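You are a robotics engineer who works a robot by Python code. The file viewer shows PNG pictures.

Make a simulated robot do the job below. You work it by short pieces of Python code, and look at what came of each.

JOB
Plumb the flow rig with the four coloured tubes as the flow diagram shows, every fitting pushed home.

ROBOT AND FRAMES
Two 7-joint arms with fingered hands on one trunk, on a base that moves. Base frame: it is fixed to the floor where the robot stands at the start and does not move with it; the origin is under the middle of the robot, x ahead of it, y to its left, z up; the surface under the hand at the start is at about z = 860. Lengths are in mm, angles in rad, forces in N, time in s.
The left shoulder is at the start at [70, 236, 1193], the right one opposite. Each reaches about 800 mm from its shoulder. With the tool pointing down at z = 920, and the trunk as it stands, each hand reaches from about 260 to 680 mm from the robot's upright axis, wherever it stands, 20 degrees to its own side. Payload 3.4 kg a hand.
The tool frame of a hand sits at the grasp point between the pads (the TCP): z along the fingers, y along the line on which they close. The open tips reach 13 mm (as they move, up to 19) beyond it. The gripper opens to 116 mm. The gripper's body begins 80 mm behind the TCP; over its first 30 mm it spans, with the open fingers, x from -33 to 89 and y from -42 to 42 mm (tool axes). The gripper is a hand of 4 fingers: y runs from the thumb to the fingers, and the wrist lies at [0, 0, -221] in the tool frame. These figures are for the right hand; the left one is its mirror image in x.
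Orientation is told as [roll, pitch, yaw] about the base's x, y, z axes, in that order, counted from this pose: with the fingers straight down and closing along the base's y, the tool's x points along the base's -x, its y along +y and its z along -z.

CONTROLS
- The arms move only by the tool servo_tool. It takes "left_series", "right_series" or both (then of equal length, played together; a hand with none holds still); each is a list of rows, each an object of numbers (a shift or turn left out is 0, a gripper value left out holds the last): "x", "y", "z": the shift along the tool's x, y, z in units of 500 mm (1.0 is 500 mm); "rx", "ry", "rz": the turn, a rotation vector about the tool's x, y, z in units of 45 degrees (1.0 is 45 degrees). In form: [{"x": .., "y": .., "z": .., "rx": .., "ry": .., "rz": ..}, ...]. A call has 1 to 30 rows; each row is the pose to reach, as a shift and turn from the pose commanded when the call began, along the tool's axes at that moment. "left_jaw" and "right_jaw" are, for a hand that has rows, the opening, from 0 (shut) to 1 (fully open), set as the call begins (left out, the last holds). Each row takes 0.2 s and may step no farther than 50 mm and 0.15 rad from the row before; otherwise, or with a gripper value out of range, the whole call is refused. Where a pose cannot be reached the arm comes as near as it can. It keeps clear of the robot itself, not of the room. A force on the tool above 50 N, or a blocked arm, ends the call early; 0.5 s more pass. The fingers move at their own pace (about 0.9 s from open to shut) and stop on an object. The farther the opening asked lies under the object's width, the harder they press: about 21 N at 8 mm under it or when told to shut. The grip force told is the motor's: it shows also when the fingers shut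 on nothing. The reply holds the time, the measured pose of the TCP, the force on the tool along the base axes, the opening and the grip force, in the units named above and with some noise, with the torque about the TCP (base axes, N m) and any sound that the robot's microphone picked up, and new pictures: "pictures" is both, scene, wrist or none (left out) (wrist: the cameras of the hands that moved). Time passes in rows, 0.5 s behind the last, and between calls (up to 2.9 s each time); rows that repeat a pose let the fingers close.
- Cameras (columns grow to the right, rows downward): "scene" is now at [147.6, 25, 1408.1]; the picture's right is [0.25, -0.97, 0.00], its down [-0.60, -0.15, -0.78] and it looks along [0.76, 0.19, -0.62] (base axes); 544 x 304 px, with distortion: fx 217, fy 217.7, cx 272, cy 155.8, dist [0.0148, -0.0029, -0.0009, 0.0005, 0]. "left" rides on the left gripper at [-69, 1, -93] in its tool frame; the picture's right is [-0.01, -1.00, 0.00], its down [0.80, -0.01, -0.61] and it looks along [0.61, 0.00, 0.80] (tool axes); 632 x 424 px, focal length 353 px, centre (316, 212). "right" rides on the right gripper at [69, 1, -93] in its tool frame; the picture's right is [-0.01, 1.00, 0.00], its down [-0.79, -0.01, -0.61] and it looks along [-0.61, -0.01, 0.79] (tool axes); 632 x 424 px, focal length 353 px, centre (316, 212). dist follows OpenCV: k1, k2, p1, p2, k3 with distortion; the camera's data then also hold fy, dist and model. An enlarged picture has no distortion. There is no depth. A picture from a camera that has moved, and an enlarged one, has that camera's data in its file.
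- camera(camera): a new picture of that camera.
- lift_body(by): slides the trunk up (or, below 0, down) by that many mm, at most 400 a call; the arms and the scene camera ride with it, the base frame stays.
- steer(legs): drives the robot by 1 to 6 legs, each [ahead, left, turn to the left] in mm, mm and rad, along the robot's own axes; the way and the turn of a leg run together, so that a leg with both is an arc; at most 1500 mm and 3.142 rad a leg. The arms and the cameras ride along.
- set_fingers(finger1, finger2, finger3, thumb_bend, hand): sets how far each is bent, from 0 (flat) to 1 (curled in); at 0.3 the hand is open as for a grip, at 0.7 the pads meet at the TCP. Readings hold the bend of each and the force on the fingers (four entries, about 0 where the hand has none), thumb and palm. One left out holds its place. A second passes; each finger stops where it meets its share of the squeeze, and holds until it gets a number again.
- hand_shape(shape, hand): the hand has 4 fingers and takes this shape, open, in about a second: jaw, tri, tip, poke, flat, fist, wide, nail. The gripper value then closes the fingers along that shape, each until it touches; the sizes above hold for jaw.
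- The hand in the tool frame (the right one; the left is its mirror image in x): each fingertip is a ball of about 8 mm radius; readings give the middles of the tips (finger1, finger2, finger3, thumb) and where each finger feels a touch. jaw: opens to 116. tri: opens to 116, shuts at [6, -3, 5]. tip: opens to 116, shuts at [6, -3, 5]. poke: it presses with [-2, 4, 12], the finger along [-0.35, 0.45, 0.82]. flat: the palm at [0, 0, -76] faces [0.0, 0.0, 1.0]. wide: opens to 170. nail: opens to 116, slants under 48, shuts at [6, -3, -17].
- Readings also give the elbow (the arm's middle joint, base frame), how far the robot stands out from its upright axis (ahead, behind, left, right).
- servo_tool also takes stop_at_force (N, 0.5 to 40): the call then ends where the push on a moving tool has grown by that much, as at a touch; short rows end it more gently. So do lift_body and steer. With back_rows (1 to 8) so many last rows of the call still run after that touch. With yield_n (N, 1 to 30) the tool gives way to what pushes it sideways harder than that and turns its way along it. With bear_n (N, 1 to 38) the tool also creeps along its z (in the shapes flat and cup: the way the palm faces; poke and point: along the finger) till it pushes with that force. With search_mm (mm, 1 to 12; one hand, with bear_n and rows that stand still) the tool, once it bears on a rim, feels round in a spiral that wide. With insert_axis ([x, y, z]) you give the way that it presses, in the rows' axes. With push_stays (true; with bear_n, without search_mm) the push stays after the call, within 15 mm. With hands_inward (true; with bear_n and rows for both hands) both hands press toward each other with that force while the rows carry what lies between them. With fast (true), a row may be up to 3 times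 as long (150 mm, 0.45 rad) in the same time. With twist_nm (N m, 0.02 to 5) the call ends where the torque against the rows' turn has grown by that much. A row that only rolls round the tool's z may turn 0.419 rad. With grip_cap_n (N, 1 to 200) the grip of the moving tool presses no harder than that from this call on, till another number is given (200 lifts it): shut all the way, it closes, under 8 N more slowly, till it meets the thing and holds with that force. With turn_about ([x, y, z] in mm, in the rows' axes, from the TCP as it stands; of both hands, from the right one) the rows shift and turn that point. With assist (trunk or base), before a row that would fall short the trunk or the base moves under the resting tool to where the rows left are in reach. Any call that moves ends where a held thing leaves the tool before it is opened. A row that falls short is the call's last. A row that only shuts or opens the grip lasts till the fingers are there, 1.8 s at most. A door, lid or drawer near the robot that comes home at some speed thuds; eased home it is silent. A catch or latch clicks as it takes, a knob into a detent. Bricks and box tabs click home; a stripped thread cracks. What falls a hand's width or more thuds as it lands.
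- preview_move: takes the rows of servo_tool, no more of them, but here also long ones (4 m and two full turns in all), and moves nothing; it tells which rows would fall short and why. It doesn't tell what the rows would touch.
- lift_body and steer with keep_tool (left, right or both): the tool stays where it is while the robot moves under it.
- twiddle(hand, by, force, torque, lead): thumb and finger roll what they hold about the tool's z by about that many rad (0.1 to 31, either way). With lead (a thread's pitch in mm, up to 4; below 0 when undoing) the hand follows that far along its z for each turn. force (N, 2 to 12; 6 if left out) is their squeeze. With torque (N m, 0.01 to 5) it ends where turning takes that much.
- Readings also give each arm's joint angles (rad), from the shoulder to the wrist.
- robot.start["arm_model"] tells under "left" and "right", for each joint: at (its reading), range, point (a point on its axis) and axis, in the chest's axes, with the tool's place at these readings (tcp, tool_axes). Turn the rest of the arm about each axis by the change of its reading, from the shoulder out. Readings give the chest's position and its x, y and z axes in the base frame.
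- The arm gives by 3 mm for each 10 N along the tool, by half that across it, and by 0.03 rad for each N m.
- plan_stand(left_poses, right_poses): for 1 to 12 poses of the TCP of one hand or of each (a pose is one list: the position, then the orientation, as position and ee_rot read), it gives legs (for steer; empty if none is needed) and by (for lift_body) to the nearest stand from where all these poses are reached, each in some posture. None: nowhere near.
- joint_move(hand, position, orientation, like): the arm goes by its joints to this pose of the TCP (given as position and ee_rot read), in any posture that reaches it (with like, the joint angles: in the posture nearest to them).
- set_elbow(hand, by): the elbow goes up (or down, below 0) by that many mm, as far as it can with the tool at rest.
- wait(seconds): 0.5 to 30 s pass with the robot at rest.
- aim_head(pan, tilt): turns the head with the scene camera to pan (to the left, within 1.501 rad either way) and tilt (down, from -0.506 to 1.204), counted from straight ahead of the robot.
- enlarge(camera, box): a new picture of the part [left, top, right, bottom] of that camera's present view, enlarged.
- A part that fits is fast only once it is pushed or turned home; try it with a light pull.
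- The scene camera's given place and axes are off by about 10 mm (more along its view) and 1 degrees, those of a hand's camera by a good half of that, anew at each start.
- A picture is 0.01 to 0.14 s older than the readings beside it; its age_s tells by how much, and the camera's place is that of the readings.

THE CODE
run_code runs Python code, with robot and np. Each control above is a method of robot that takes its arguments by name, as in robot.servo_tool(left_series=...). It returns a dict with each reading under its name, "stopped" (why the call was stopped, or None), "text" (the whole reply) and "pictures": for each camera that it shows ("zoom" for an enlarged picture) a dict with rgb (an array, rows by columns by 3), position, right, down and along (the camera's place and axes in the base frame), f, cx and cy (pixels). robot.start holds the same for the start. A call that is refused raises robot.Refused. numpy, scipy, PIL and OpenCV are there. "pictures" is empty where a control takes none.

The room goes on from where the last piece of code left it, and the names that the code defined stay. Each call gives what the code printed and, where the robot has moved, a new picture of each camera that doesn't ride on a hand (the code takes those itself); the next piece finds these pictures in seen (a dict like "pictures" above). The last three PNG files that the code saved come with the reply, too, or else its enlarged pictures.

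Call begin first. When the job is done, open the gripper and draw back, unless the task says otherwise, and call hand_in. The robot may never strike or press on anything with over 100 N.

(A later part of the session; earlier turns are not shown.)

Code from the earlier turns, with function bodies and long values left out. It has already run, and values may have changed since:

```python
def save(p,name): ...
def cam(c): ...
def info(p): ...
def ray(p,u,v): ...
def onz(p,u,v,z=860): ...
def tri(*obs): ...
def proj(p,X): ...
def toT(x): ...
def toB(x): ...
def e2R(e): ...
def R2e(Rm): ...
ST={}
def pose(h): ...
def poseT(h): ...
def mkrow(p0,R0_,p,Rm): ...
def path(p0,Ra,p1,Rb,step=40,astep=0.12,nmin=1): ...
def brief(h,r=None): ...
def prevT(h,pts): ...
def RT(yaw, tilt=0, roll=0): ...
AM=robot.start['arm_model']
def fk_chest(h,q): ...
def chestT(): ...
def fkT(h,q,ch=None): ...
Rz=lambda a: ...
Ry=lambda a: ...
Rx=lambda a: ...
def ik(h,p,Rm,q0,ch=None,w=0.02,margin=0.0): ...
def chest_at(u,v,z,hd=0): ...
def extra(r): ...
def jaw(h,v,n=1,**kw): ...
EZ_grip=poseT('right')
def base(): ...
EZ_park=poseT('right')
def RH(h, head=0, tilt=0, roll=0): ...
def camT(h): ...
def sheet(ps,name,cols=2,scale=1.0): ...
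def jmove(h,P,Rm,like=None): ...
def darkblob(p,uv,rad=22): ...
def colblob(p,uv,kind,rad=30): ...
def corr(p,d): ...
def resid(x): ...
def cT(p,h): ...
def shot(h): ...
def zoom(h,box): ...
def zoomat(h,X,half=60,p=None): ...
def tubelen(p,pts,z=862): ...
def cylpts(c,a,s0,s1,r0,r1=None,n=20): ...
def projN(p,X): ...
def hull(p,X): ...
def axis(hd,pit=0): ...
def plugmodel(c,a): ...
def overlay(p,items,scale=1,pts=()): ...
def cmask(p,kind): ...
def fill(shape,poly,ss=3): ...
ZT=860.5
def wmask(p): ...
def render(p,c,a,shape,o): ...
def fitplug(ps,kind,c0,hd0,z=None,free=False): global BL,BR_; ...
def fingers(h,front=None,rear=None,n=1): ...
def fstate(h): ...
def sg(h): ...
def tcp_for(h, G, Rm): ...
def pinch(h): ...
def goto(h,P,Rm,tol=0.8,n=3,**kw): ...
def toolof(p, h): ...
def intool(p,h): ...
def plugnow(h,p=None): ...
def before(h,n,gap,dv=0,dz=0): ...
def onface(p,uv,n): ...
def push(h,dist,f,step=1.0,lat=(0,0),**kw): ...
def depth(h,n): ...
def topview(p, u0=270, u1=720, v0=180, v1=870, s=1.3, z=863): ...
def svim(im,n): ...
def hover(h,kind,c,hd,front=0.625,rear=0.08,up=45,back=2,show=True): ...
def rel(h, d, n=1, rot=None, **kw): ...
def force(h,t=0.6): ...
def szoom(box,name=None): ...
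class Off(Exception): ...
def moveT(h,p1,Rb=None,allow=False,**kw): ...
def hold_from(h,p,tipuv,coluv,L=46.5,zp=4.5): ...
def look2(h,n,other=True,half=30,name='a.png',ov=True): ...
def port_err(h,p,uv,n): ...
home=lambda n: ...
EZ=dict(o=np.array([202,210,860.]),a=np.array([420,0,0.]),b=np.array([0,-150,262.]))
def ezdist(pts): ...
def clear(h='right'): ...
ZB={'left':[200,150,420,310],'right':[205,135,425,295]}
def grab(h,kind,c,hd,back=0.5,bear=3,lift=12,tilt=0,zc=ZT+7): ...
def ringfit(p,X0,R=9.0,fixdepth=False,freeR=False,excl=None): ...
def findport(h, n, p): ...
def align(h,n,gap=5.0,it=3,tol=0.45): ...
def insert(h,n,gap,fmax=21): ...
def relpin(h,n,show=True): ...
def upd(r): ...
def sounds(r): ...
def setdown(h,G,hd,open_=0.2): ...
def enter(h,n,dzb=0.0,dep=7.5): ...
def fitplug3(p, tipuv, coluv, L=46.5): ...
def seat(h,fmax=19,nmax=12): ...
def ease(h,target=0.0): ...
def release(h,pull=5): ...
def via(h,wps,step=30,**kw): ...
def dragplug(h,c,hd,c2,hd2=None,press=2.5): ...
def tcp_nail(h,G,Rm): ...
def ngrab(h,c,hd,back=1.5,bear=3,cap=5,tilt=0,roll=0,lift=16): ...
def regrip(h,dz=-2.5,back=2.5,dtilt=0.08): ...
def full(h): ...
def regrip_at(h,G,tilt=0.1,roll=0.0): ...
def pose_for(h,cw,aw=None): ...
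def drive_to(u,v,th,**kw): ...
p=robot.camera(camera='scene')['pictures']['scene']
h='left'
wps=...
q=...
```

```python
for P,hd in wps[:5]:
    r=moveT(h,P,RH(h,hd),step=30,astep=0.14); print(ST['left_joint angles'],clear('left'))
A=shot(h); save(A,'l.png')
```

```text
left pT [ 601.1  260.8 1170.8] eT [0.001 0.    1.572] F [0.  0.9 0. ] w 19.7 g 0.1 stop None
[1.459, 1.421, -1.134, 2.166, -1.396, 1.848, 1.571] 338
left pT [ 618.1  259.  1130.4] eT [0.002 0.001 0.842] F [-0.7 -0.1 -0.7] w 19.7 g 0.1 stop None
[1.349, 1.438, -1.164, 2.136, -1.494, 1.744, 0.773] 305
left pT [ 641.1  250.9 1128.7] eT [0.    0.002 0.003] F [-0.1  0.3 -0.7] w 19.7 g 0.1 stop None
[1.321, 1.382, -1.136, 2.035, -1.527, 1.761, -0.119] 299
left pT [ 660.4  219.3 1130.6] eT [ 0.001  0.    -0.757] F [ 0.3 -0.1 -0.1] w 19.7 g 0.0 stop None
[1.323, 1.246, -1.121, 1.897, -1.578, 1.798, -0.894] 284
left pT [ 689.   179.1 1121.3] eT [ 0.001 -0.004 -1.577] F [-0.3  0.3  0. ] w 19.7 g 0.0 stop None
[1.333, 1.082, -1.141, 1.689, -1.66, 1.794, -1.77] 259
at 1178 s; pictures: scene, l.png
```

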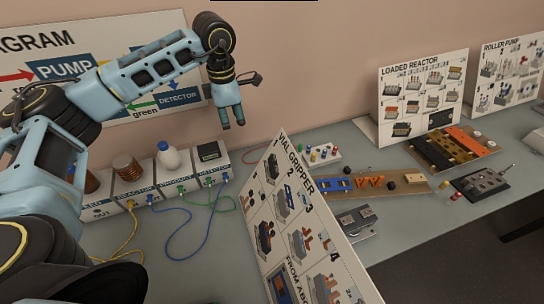

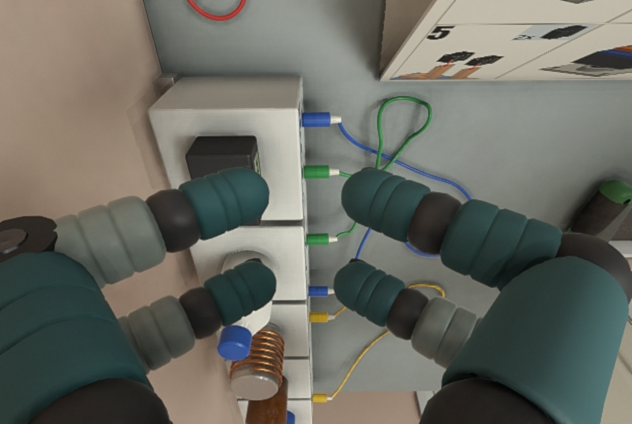

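```python
Rm=RH(h,1.57)
r=moveT(h,(745,114,1060),Rm,step=25); print(ST['left_joint angles'],clear('left'))
r=moveT(h,(745,112,960),Rm,step=20,stop_at_force=5); print(ST['left_joint angles'],clear('left'))
A=shot(h); save(A,'l.png')
```

```text
left pT [ 746.4  113.8 1057.5] eT [-0.003  0.002 -1.565] F [-0.6  0.5  0.1] w 19.7 g 0.1 stop None
[1.367, 0.787, -1.299, 1.19, -1.751, 1.635, -1.955] 207
left pT [745.  112.1 960.3] eT [ 0.004  0.004 -1.573] F [-0.1  0.4  0.3] w 19.7 g 0.0 stop None
[1.215, 0.733, -1.347, 1.096, -1.801, 1.431, -1.991] 145
at 1184 s; pictures: scene, l.png
```

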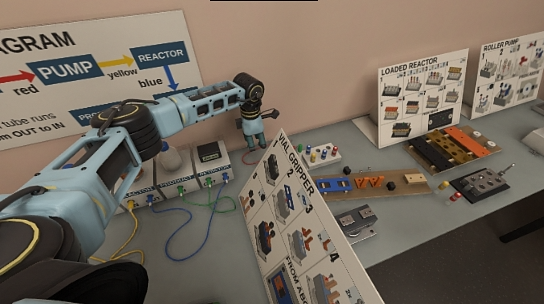

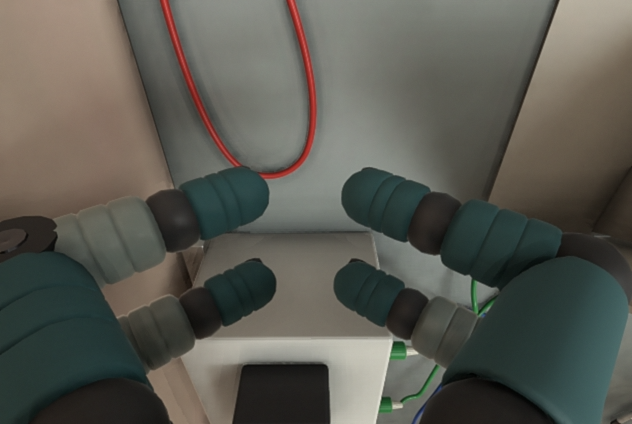

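```python
for uv in [(293,2),(303,40),(311,80),(314,110),(312,135),(304,158),(290,171),(270,176),(235,163),(205,125),(180,60)]:
    print(uv,np.round(onz(A,*uv,z=ZT+2.2),1))
print(ST['left_fingertips'],ST['left_shape'])
z=zoom(h,[230,40,380,190]); save(z,'z.png')
```

```text
(293, 2) [754.3  60.1 862.7]
(303, 40) [749.7  76.6 862.7]
(311, 80) [745.6  96.4 862.7]
(314, 110) [743.9 113.  862.7]
(312, 135) [745.  128.4 862.7]
(304, 158) [749.9 143.8 862.7]
(290, 171) [758.9 153.3 862.7]
(270, 176) [771.9 157.1 862.7]
(235, 163) [793.2 147.9 862.7]
(205, 125) [807.5 122.8 862.7]
(180, 60) [814.1  86.9 862.7]
[[-18.8, 17.9, -17.0], [19.0, 17.8, -18.0], [19.3, -18.0, -16.8], [-19.1, -18.2, -17.3]] nail
at 1184 s; pictures: z.png
```

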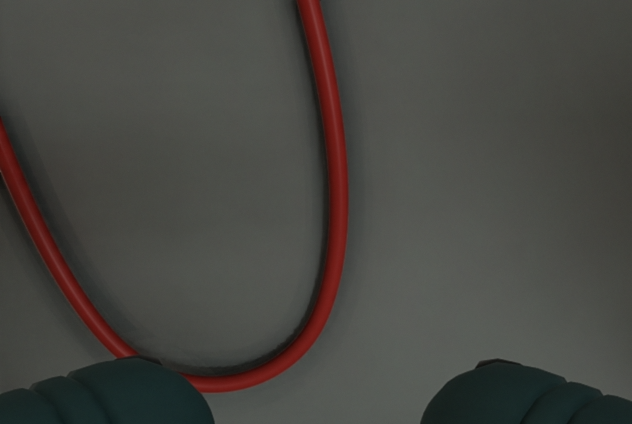

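```python
G3=ngrab(h,np.array([745.3,131,0]),1.57,back=0,bear=4,cap=10,lift=16)
sheet(list(G3)+[shot(h)],'a.png'); print(ST['left_joint angles'],clear('left'))
```

```text
left pT [746.4 111.8 873.4] eT [ 0.    -0.006 -1.572] F [0.9 0.3 0. ] w 19.7 g 0.1 stop None
left pT [746.3 112.  859.7] eT [-0.001  0.005 -1.571] F [-0.1  0.2 -0.3] w 19.7 g 0.0 stop None
left pT [746.5 110.6 852.6] eT [ 0.     0.004 -1.573] F [-0.5  0.1 -0.2] w 19.9 g 0.0 stop stopped in row 6 (left hand): the force on the tool changed by as much as was asked; the commanded pose now lies on the row's line, as far along as the tool got
left pT [745.9 110.6 852.9] eT [-0.002 -0.004 -1.571] F [0.1 0.  4.7] w 0.0 g 9.9 stop None
[[-18.9, 6.5, -15.0], [19.1, 5.5, -17.1], [18.8, -6.0, -17.6], [-18.4, -4.8, -16.5]] [0.0, 0.0, 0.0, 0.0, 0.0, 0.0]
left pT [746.5 112.2 865.6] eT [-0.003 -0.003 -1.573] F [ 0.7  0.1 -0.2] w 0.0 g 9.9 stop None
[[-18.9, 6.5, -15.0], [18.4, 4.9, -16.3], [18.8, -6.0, -17.6], [-19.4, -4.7, -17.3]] [0.0, 0.1, 0.0, 0.1, 0.0, 0.0]
[1.089, 0.576, -1.375, 0.805, -1.812, 1.236, -2.112] 119
at 1195 s; pictures: scene, a.png
```

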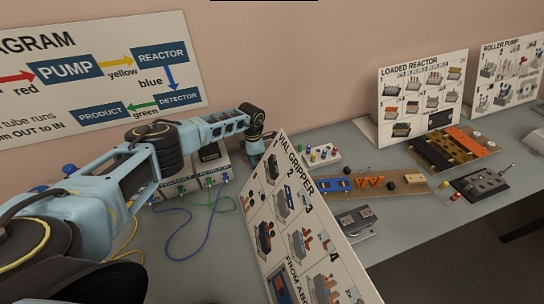

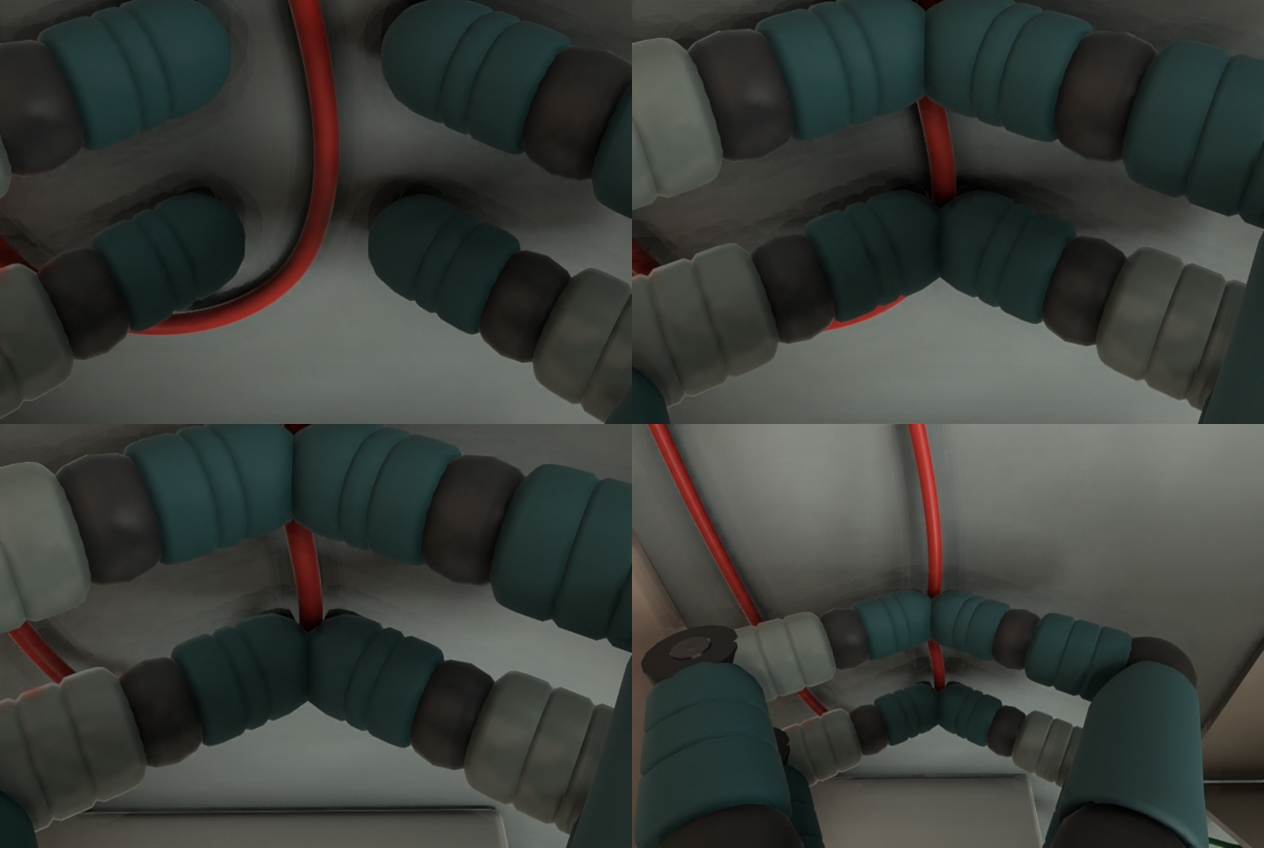

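```python
jaw(h,0.19,n=3,grip_cap_n=200)
r=rel(h,[0,0,60],4); 
upd(robot.hand_shape(shape='jaw',hand=h)); jaw(h,0.14,n=6)
A=shot(h); save(A,'l.png'); print(ST['left_fingertips'])
for uv in [(300,20)]: pass
```

```text
left pT [746.8 111.9 865.7] eT [-0.003 -0.003 -1.573] F [-0.   0.1  0.7] w 22.7 g 0.1 stop None
left pT [745.3 112.6 926.9] eT [-0.002 -0.006 -1.57 ] F [ 0.2 -0.6  0.8] w 15.7 g 0.1 stop None
[[-18.4, 15.5, 5.7], [19.8, 15.7, 5.0], [19.3, -15.9, 5.0], [-19.3, -16.2, 4.5]]
at 1202 s; pictures: scene, l.png
```

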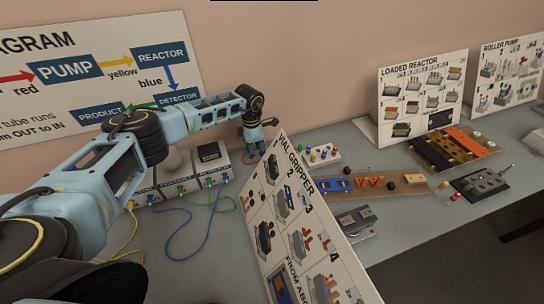

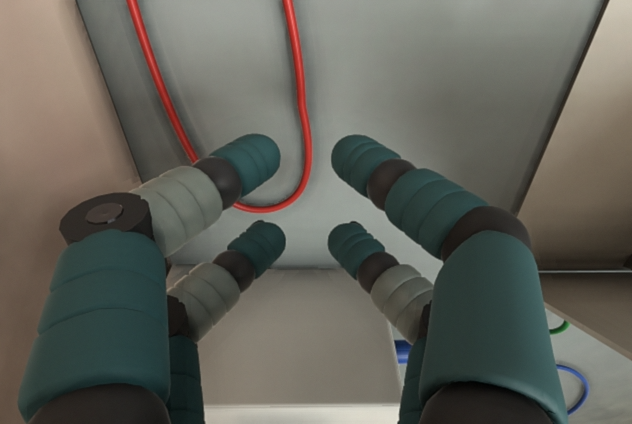

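```python
for uv in [(289,5),(297,55),(301,100),(307,140),(306,170),(296,197)]:
    print(uv,np.round(onz(A,*uv,z=ZT+2.2),1))
G3=grab(h,'red',np.array([746.3,125,0]),1.57,back=0,bear=6,lift=14)
sheet(list(G3)+[shot(h)],'a.png')
```

```text
(289, 5) [753.2  55.7 862.7]
(297, 55) [750.4  74.4 862.7]
(301, 100) [749.   94.  862.7]
(307, 140) [746.2 114.1 862.7]
(306, 170) [746.8 131.3 862.7]
(296, 197) [752.5 148.6 862.7]
left pT [747.1 105.2 882.6] eT [ 0.006  0.003 -1.573] F [-0.1  1.2 -0.4] w 15.7 g 0.1 stop None
left pT [747.5 105.  874.9] eT [ 0.006  0.003 -1.572] F [-0.1 -0.   0.8] w 16.0 g 0.0 stop stopped in row 5 (left hand): the force on the tool changed by as much as was asked; the commanded pose now lies on the row's line, as far along as the tool got
left pT [748.7 104.9 875.3] eT [ 0.01   0.004 -1.573] F [2.2 1.6 7.2] w 0.1 g 20.9 stop None
[[-18.6, 7.1, 5.6], [18.6, 4.9, 6.0], [19.7, -5.3, 6.4], [-18.8, -4.1, 4.8]] [0.0, 0.1, 0.0, 0.0, 0.0, 0.1]
left pT [747.9 105.5 887.1] eT [ 0.007  0.004 -1.573] F [-0.7  0.   0.4] w 0.1 g 20.6 stop None
[[-18.6, 7.1, 5.6], [18.6, 4.9, 6.0], [19.7, -5.3, 6.4], [-18.8, -4.1, 4.8]] [0.0, 0.0, 0.1, 0.0, 0.1, 0.1]
at 1210 s; pictures: scene, a.png
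```

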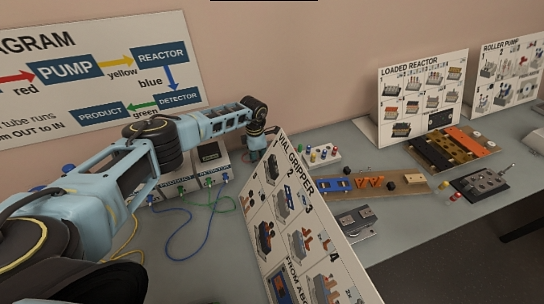

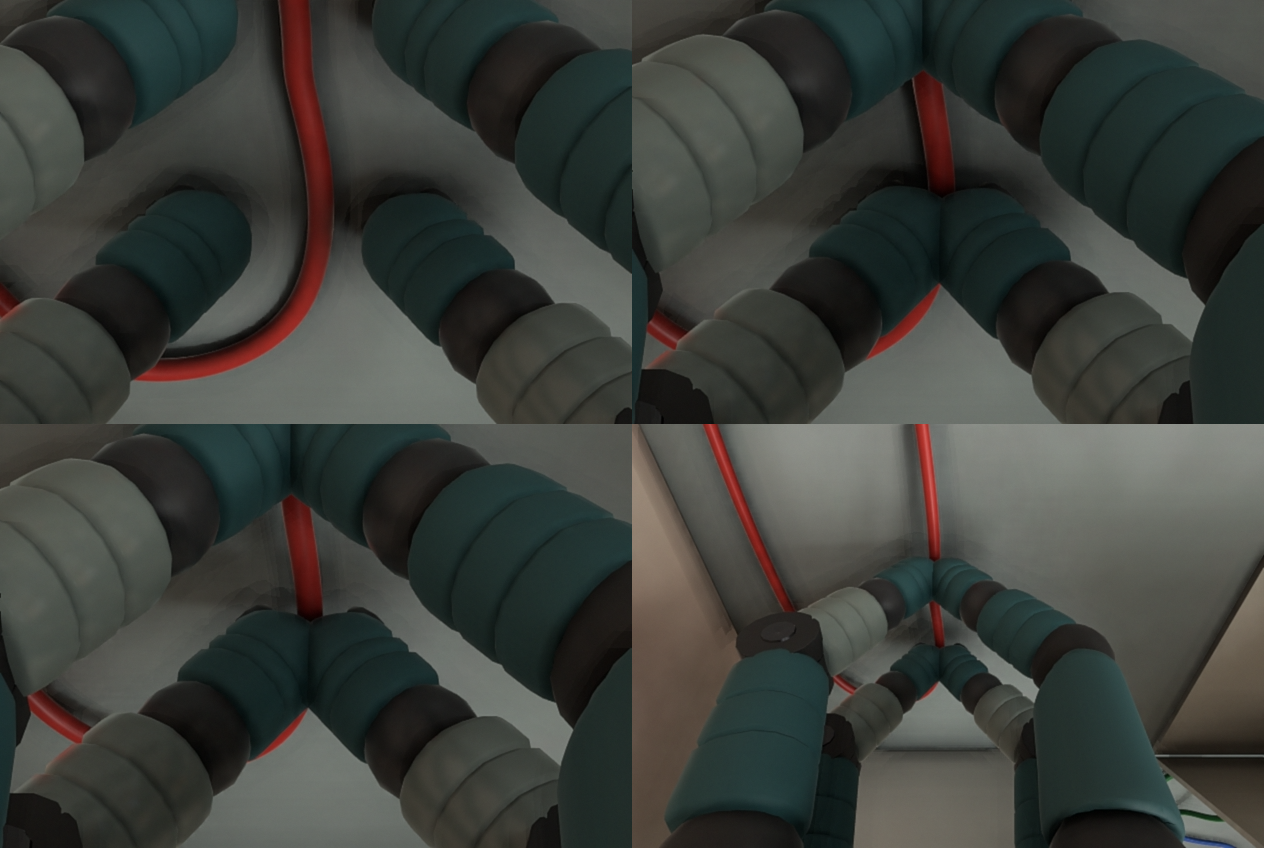

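```python
q=np.array(ST['left_joint angles'])
for P,hd in [((752,75,878),1.57),((752,60,878),1.57),((690,160,878),1.57),((745,60,855),-1.3),((740,90,855),-1.3)]:
    q0=q.copy()
    if hd<0: q0[6]+=2.87
    q1,e,ea,pts=ik(h,np.array(P,float),RH(h,hd),q0); print(P,hd,np.round(q1,2),round(e,1),round(ea,3),ezdist(pts))
rel(h,[0,0,25],3)
r=moveT(h,(750,72,935),RH(h,1.57),step=15,stop_at_force=4); print(ST['left_joint angles'],clear('left'))
A=shot(h); save(A,'l.png')
```

```text
(752, 75, 878) 1.57 [ 1.17  0.3  -1.36  0.37 -1.79  1.24 -2.28] 0.1 0.0 97
(752, 60, 878) 1.57 [ 1.19  0.2  -1.35  0.21 -1.78  1.22 -2.34] 4.7 0.011 83
(690, 160, 878) 1.57 [ 1.02  0.88 -1.41  1.36 -1.86  1.24 -1.84] 0.0 0.0 102
(745, 60, 855) -1.3 [ 1.15  0.19 -1.33  0.2  -1.82  1.18  1.08] 7.2 0.016 72
(740, 90, 855) -1.3 [ 1.1   0.42 -1.36  0.58 -1.82  1.22  1.24] 0.0 0.0 97
left pT [751.7  71.7 935.3] eT [-0.003 -0.001 -1.57 ] F [ 0.6 -0.3 -0.2] w 0.1 g 21.4 stop None
[1.229, 0.503, -1.365, 0.752, -1.801, 1.374, -2.098] 123
at 1213 s; pictures: scene, l.png
```

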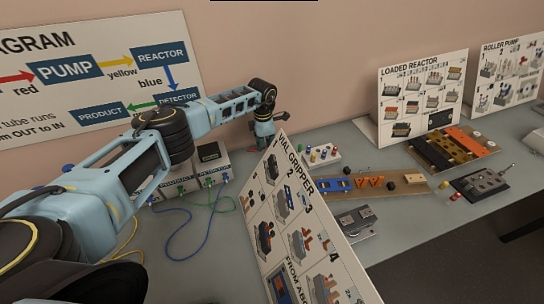

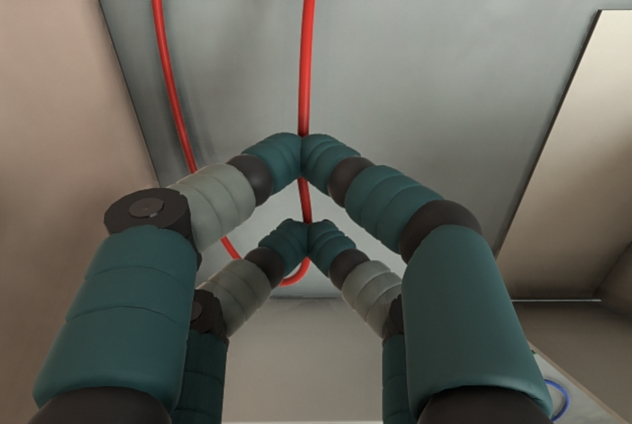

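```python
pts=[onz(A,*uv,z=ZT+2.2) for uv in [(309,2),(305,60),(303,130),(303,185),(308,220)]]; print(np.round(pts,1))
pts=np.array(pts); vv=72; uu=np.interp(vv,pts[:,1],pts[:,0]); print(uu)
jaw(h,0.01,n=3); t=np.array(ST['left_fingertips']); print(t)
Rm=RH(h,1.57,-0.16); ball=t[2].copy(); ball[0]=19; ball[2]=5
P=np.array([uu,vv,ZT+4+8+8])-Rm@ball
goto(h,P,Rm,step=10,stop_at_force=4); print(ST['left_joint angles'],clear('left'))
A0=zoom(h,ZB[h])
r=rel(h,[0,0,-11],6,stop_at_force=1.5); brief(h,r); print(ST['left_finger forces'])
A1=zoom(h,ZB[h]); sheet([A0,A1],'a.png')
```

```text
[[751.4  15.6 862.7]
 [753.2  38.5 862.7]
 [754.4  72.6 862.7]
 [754.6 106.2 862.7]
 [751.8 131.7 862.7]]
754.3594225362083
left pT [751.7  72.  935.1] eT [-0.001 -0.001 -1.57 ] F [0.6 0.2 0.2] w 0.1 g 20.8 stop None
[[-18.6   7.1   5.6]
 [ 18.6   4.9   6. ]
 [ 19.7  -5.3   6.4]
 [-18.8  -4.1   4.8]]
left pT [760.1  54.6 889.3] eT [ 0.003 -0.164 -1.573] F [-1.  -0.3 -0.1] w 0.1 g 20.6 stop None
[1.14, 0.449, -1.306, 0.595, -1.745, 1.155, -2.241] 120
left pT [760.   55.2 876.9] eT [ 0.001 -0.163 -1.572] F [0.2 0.1 0.7] w 0.1 g 17.9 stop stopped in row 6 (left hand): the force on the tool changed by as much as was asked; the commanded pose now lies on the row's line, as far along as the tool got
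[0.0, 0.1, 0.1, 0.1, 0.1, 0.1]
at 1220 s; pictures: scene, a.png
```

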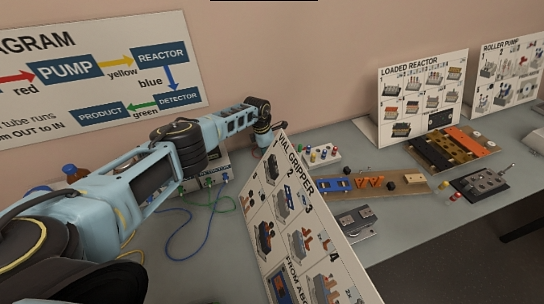

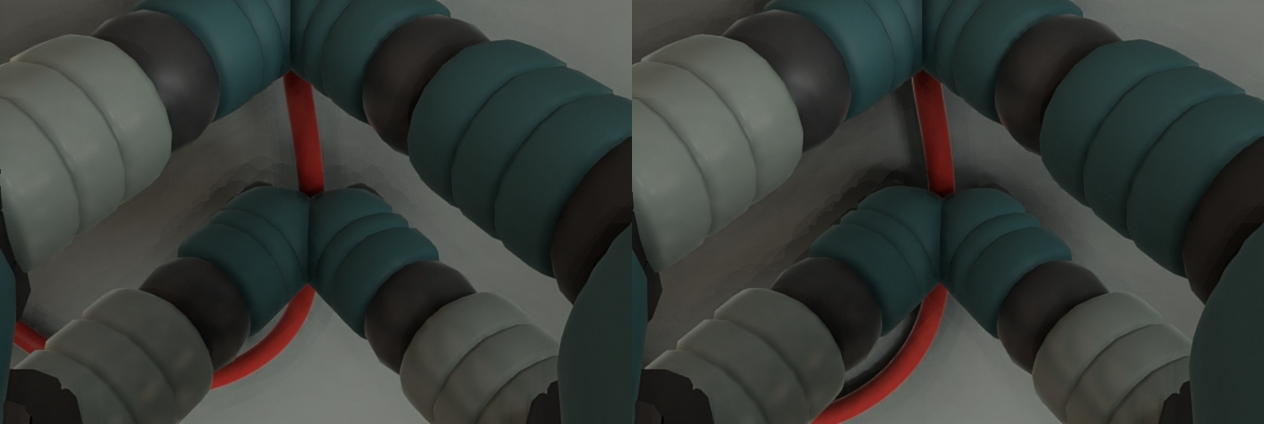

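```python
jaw(h,0.0,n=3)
r=rel(h,[-3,15,30],5); A0=shot(h)
r=moveT(h,(745,100,960),RH(h,1.57,0),step=12); A1=shot(h)
S=szoom([200,90,330,200])
sheet([A0,A1,zoom(h,ZB[h]),S],'a.png')
```

```text
left pT [759.9  55.3 877.2] eT [ 0.001 -0.163 -1.572] F [-0.5 -0.1  1. ] w 0.1 g 9.1 stop None
left pT [745.6 100.2 961.4] eT [-0.002 -0.001 -1.568] F [0.1 0.4 0. ] w 0.1 g 21.3 stop None
at 1225 s; pictures: scene, a.png
```

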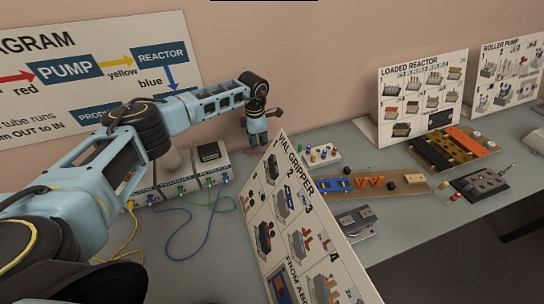

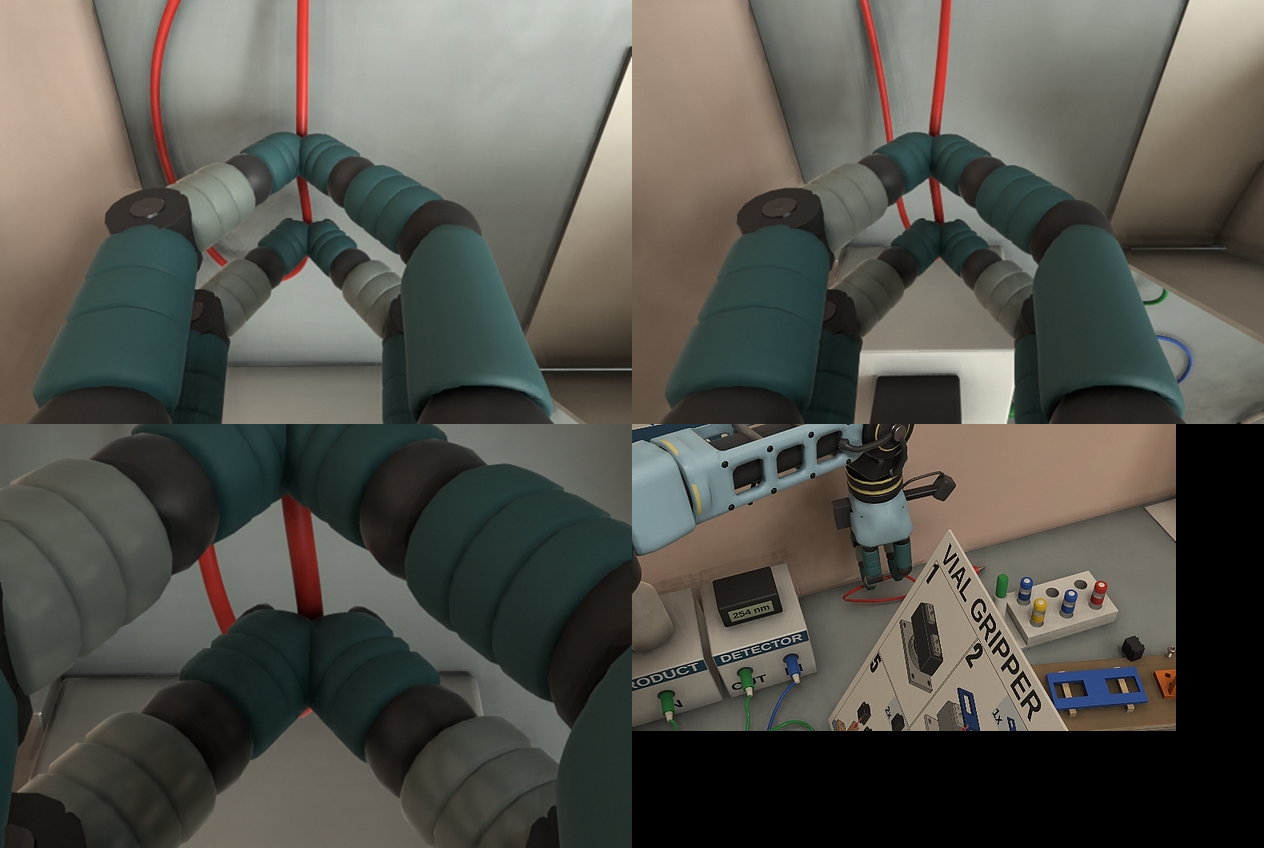

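```python
r=moveT(h,(745,95,1130),RH(h,1.57,0),step=12); A0=shot(h); S0=szoom([190,30,370,200])
r=upd(robot.lift_body(by=130)); brief(h,r); print(ST['left_joint angles'])
A1=shot(h); S1=szoom([170,40,380,250])
sheet([A0,S0,A1,S1],'a.png')
print('right',poseT('right')[0],ST['right_joint angles'],toT(ST['right_elbow']) if 'right_elbow' in ST else [k for k in ST if 'elbow' in k])
for c in [chest_at(116,301,1430,0),chest_at(116,301,1290,0),chest_at(86,520,1290,0)]:
    p_,R_,pts=fkT('right',ST['right_joint angles'],c); print(np.round(p_),np.round(pts[3]),ezdist(pts))
```

```text
left pT [ 744.6   91.9 1128.1] eT [-0.002  0.004 -1.571] F [-0.9  0.4  0.4] w 0.1 g 20.9 stop None
  ** heard: thud
left pT [ 743.3   93.2 1258.1] eT [-0.001  0.006 -1.571] F [ 0.1 -0.2  0.2] w 0.1 g 20.8 stop None
[1.517, 0.696, -1.295, 1.091, -1.723, 1.766, -1.963]
right [ 235.655 -167.683 1462.6  ] [2.211, 0.96, -1.555, 1.738, -1.117, 1.929, 1.855] [ -56.191 -159.144 1541.2  ]
[ 533.   61. 1464.] [ 328. -143. 1538.] 309
[ 533.   61. 1324.] [ 328. -143. 1398.] 169
[ 503.  280. 1324.] [ 298.   76. 1398.] 252
at 1232 s; pictures: scene, a.png
```

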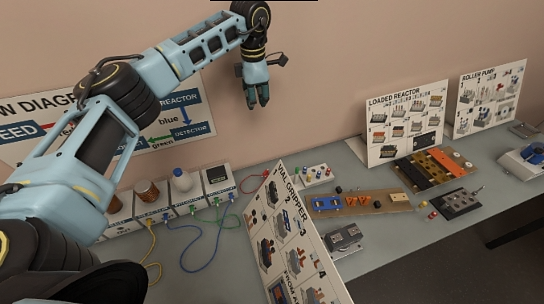

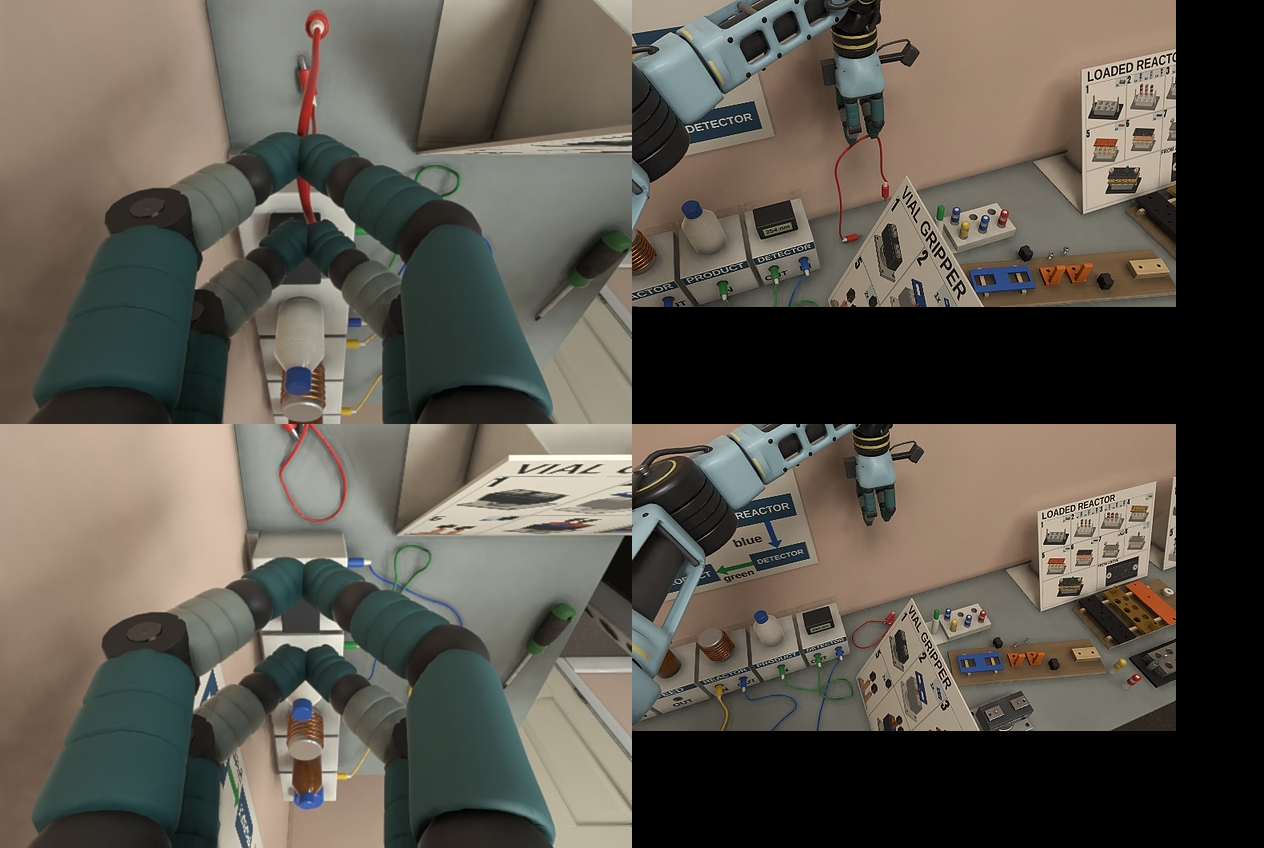

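```python
r=upd(robot.lift_body(by=-140)); brief(h,r)
upd(robot.hand_shape(shape='nail',hand=h)); jaw(h,0.19,n=6)
r=moveT(h,(745,50,1010),RH(h,1.57,-0.35),step=20,stop_at_force=5); print(ST['left_joint angles'],clear('left'))
A=shot(h); save(A,'l.png')
```

```text
left pT [ 743.9   94.7 1117.8] eT [-0.001  0.004 -1.571] F [ 0.2  0.4 -0.1] w 0.1 g 21.1 stop None
left pT [ 743.8   91.9 1118.1] eT [-0.001  0.004 -1.571] F [-0.3  0.4  0.1] w 21.9 g 0.2 stop None
left pT [ 746.1   49.7 1011. ] eT [ 0.003 -0.35  -1.572] F [0.3 0.6 0.5] w 22.2 g 0.0 stop None
[1.216, 0.805, -1.216, 1.213, -1.691, 1.246, -1.997] 170
at 1245 s; pictures: scene, l.png
```

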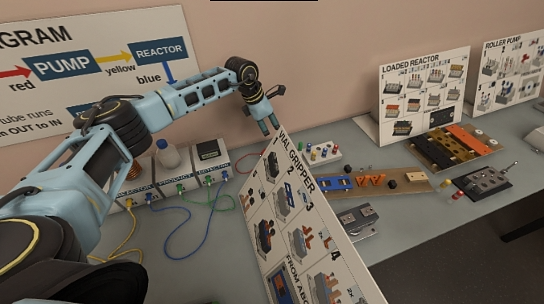

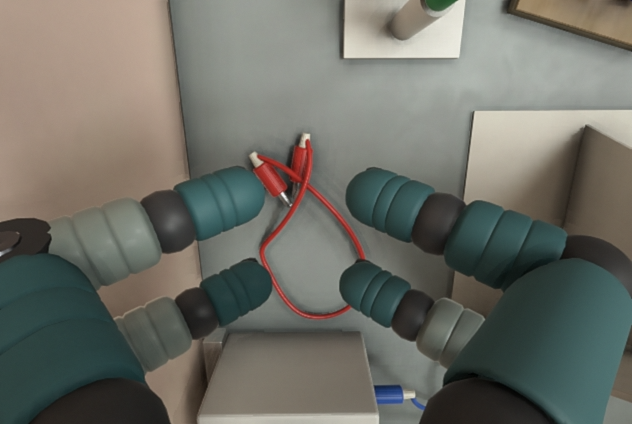

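```python
z=zoom(h,[225,115,375,215]); save(z,'z.png')
for uv in [(255,158),(269,178),(287,203),(305,137),(299,160),(294,185),(320,317),(263,250),(362,255)]:
    print(uv,np.round(onz(A,*uv,z=ZT+6),1))
```

```text
(255, 158) [787.3  52.5 866.5]
(269, 178) [777.4  67.4 866.5]
(287, 203) [764.   86.9 866.5]
(305, 137) [750.3  36.8 866.5]
(299, 160) [754.7  53.6 866.5]
(294, 185) [758.6  72.6 866.5]
(320, 317) [737.1 187.9 866.5]
(263, 250) [783.8 126.3 866.5]
(362, 255) [704.  129.9 866.5]
at 1245 s; pictures: z.png
```

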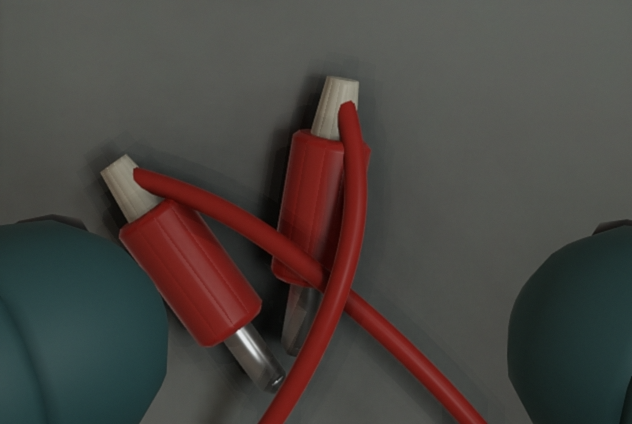

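```python
upd(robot.hand_shape(shape='jaw',hand=h)); jaw(h,0.2,n=6)
r=moveT(h,(770,125,945),RH(h,1.65,0),step=15,stop_at_force=4); print(ST['left_joint angles'],clear('left'))
A=shot(h); save(A,'l.png'); svim(topview(A,660,850,0,220,3,z=ZT+2),'t.png')
```

```text
left pT [ 746.1   49.9 1011.1] eT [ 0.003 -0.35  -1.572] F [ 0.9 -0.4  0.3] w 22.2 g 0.0 stop None
left pT [767.  125.3 944.9] eT [-0.004 -0.007 -1.498] F [-1.  -0.  -0.1] w 22.2 g 0.0 stop None
[1.216, 0.724, -1.342, 0.99, -1.78, 1.412, -2.014] 164
at 1253 s; pictures: scene, l.png, t.png
```

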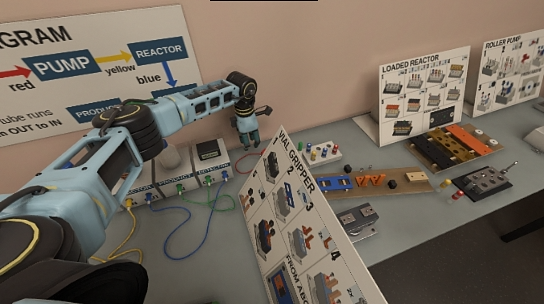

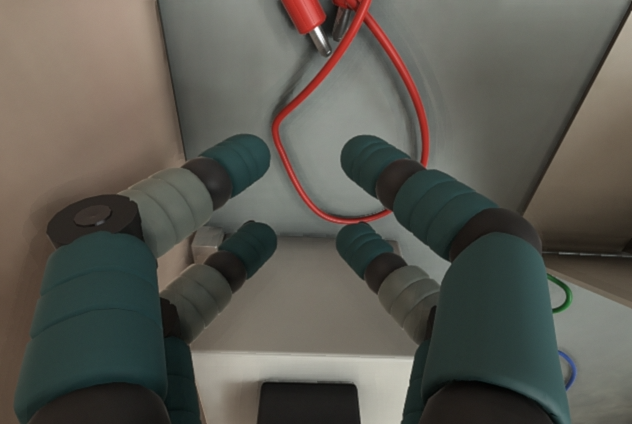

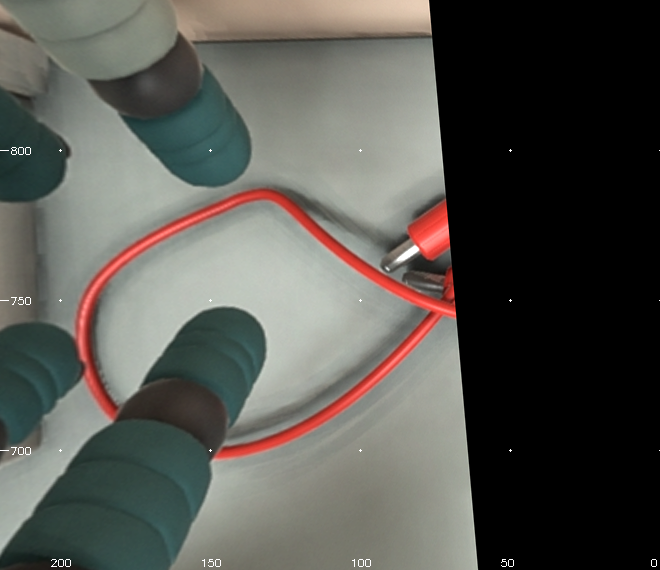

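```python
V1=A
r=moveT(h,(725,110,945),RH(h,1.65,0),step=15,stop_at_force=4)
V2=shot(h)
from scipy.ndimage import distance_transform_edt, map_coordinates
def redline(p):
    m=cmask(p,'red')>0.5
    return m
# scan heights along rays of V1's tube pixels
m2=redline(V2); d2=distance_transform_edt(m2)-distance_transform_edt(~m2)
m1=redline(V1)
def cen(m,row,x0,x1):
    xs=np.where(m[row,x0:x1])[0]; return x0+xs.mean()+0.5 if len(xs) else None
for name,rows,xr in [('A',[20,40,60,80,100,120,150,180],(265,362)),('B',[25,45,65,85,110,135,160],(365,440))]:
    for row in rows:
        x0,x1=xr
        if name=='A' and row<=60: x0={20:345,40:335,60:325}[row]; x1=x0+ (22 if row>20 else 18)
        if name=='A' and row>60: x1=335
        c=cen(m1,row,x0,x1)
        if c is None: continue
        best=[]
        for z in np.arange(860,895,0.5):
            X=onz(V1,c,row+.5,z); uv=proj(V2,X)
            best.append((map_coordinates(d2,[[uv[1]-.5],[uv[0]-.5]],order=1,cval=-99)[0],z,X))
        b=max(best,key=lambda t:t[0]); print(name,row,round(c),np.round(b[2],1),round(b[0],1))
sheet([V1,V2],'a.png')
```

```text
left pT [724.8 112.3 943.8] eT [-0.004  0.005 -1.488] F [0.2 0.4 0.6] w 22.2 g 0.0 stop None
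A 20 358 [751.2  73.5 883. ] 4.9
A 40 347 [754.6  81.1 883.5] 4.5
A 60 334 [759.3  89.5 883. ] 4.1
A 80 317 [765.4  99.6 879. ] 3.8
A 100 298 [773.5 109.5 879. ] 3.6
A 120 278 [783.6 126.  865. ] 3.7
A 150 281 [781.3 141.1 869.5] -15.8
A 180 294 [773.2 165.5 860. ] -6.2
B 25 373 [743.   76.3 872. ] 4.2
B 45 388 [735.1  83.7 872. ] 4.2
B 65 400 [727.5  91.6 872. ] 3.7
B 85 410 [720.3 100.3 871.5] 4.0
B 110 420 [712.3 112.2 871. ] 3.4
B 135 426 [707.4 123.5 875. ] -3.6
B 160 424 [701.5 141.4 868. ] 3.0
at 1256 s; pictures: scene, a.png
```

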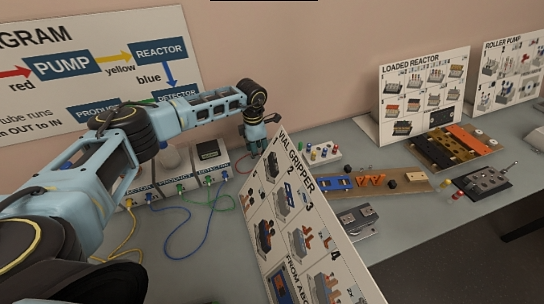

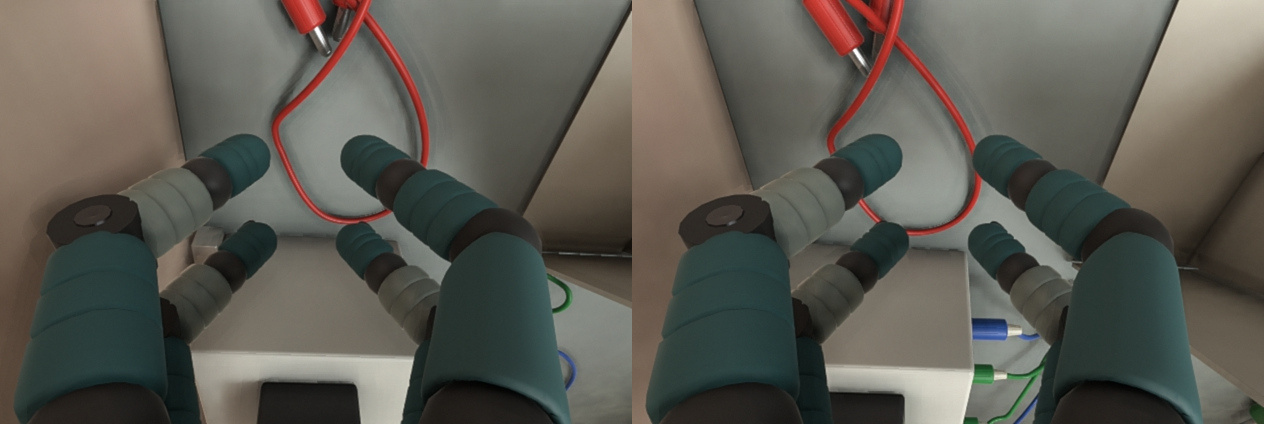

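```python
hd=1.2; Rm=RH(h,hd); Gr=np.array([768,103,869.8]); Gf=Gr+38*axis(hd)
P=tcp_for(h,Gf,Rm); print(P)
r=moveT(h,P+[0,0,55],Rm,step=12,stop_at_force=4)
r=goto(h,P+[0,0,25],Rm,step=8,stop_at_force=3); B0=shot(h)
r=goto(h,P+[0,0,6],Rm,step=6,stop_at_force=3)
r=rel(h,[0,0,-8],4,stop_at_force=2.5); brief(h,r); B1=shot(h)
sheet([B0,B1],'a.png')
```

```text
[774.885 120.709 874.8  ]
left pT [775.9 117.9 930.4] eT [ 0.005  0.001 -1.941] F [0.5 0.3 0.3] w 22.2 g 0.1 stop None
left pT [775.3 120.4 900.4] eT [ 0.003  0.002 -1.941] F [-0.7  0.  -0.7] w 22.2 g 0.1 stop None
left pT [774.8 122.  881. ] eT [ 0.001 -0.005 -1.941] F [-0.1  0.1  0.1] w 22.2 g 0.1 stop None
left pT [774.4 122.  874.2] eT [ 0.    -0.003 -1.941] F [0.1 0.3 1. ] w 22.3 g 0.0 stop stopped in row 4 (left hand): the force on the tool changed by as much as was asked; the commanded pose now lies on the row's line, as far along as the tool got
at 1264 s; pictures: scene, a.png
```

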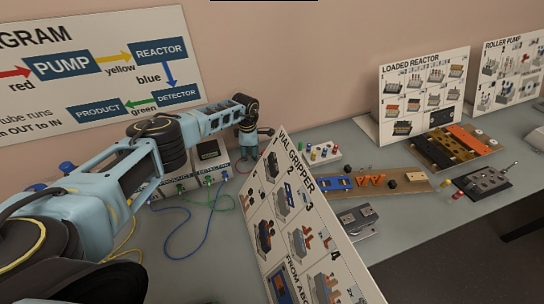

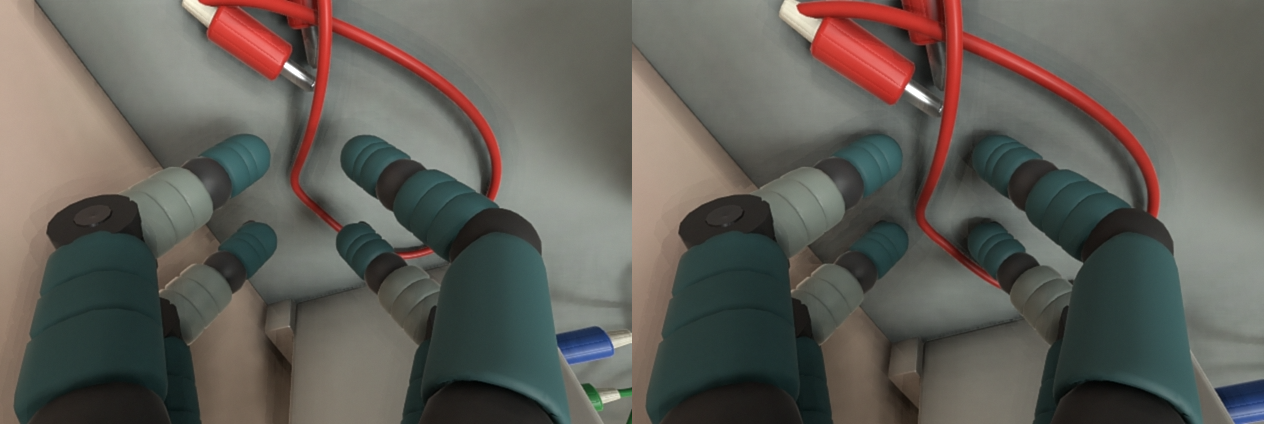

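```python
r=upd(robot.servo_tool(left_series=[dict(z=0)]*8,left_jaw=0.0,bear_n=4)); brief(h,r); print(ST['left_fingertips'],ST['left_finger forces'])
B0=zoom(h,[200,80,410,270])
r=rel(h,[-5,0,40],5); brief(h,r)
B1=zoom(h,[200,80,410,270]); sheet([B0,B1,shot(h)],'a.png')
```

```text
left pT [776.2 121.7 874.8] eT [ 0.002 -0.003 -1.941] F [ 0.9 -0.7  4.1] w 0.1 g 20.8 stop None
[[-19.1, 6.8, 4.9], [19.3, 6.7, 5.9], [19.3, -4.4, 4.9], [-19.2, -3.1, 5.4]] [0.1, 0.0, 0.0, 0.0, 0.0, 0.0]
left pT [769.5 122.2 912.5] eT [ 0.001 -0.004 -1.938] F [ 0.7 -0.9  0.1] w 0.1 g 20.7 stop None
at 1268 s; pictures: scene, a.png
```

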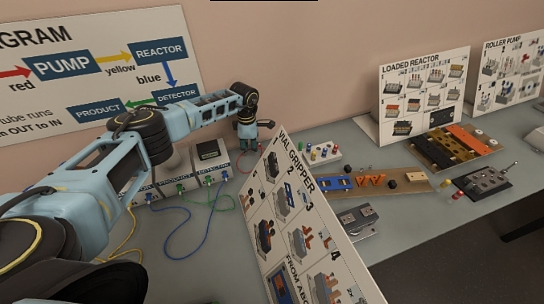

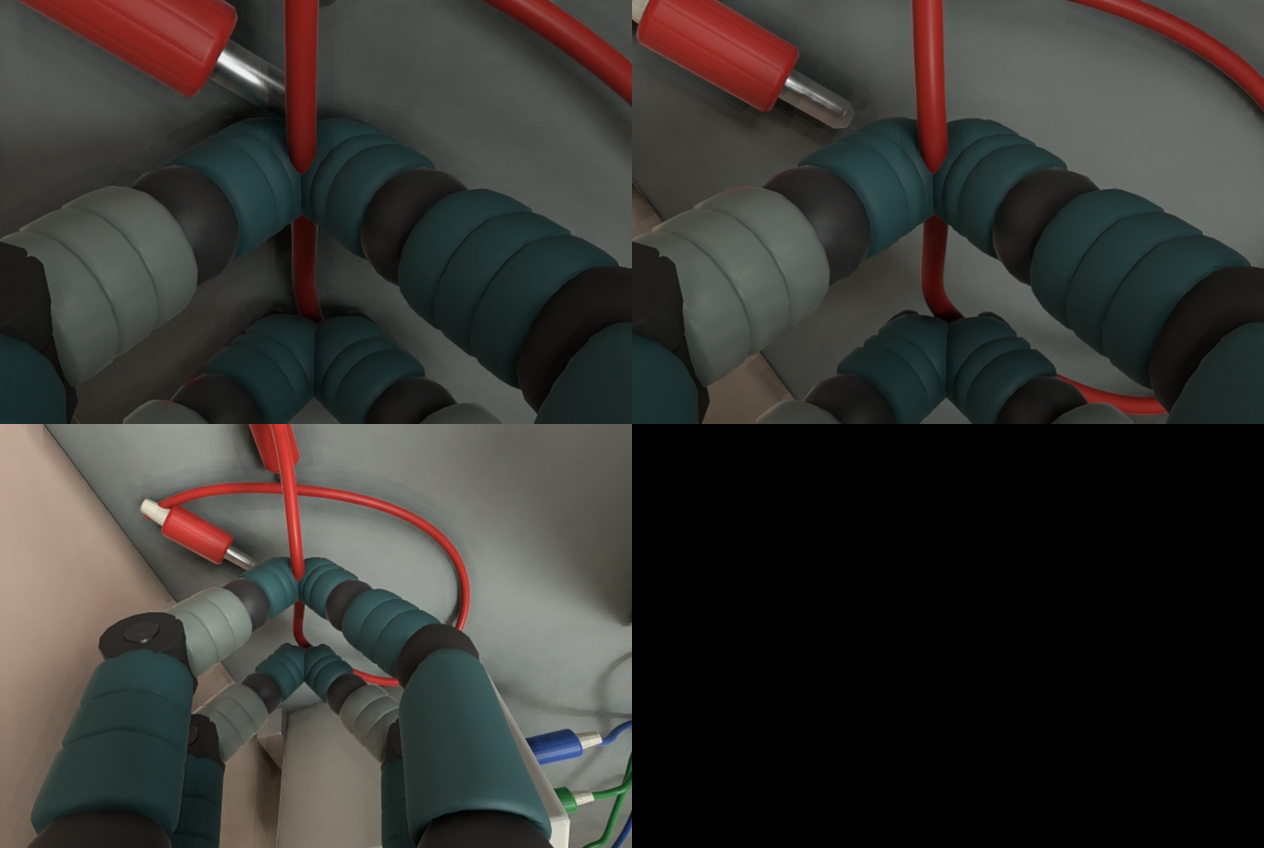

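```python
ZR=[262,110,342,190]
C0=zoom(h,ZR)
r=moveT(h,(745,115,1000),RH(h,1.57),step=12); C1=zoom(h,ZR)
upd(robot.wait(seconds=10)); C2=zoom(h,ZR)
sheet([C0,C1,C2,shot(h)],'a.png')
```

```text
left pT [ 744.3  115.8 1001.5] eT [-0.001 -0.003 -1.579] F [ 0.7 -0.5  0. ] w 0.1 g 21.2 stop None
at 1281 s; pictures: scene, a.png
```

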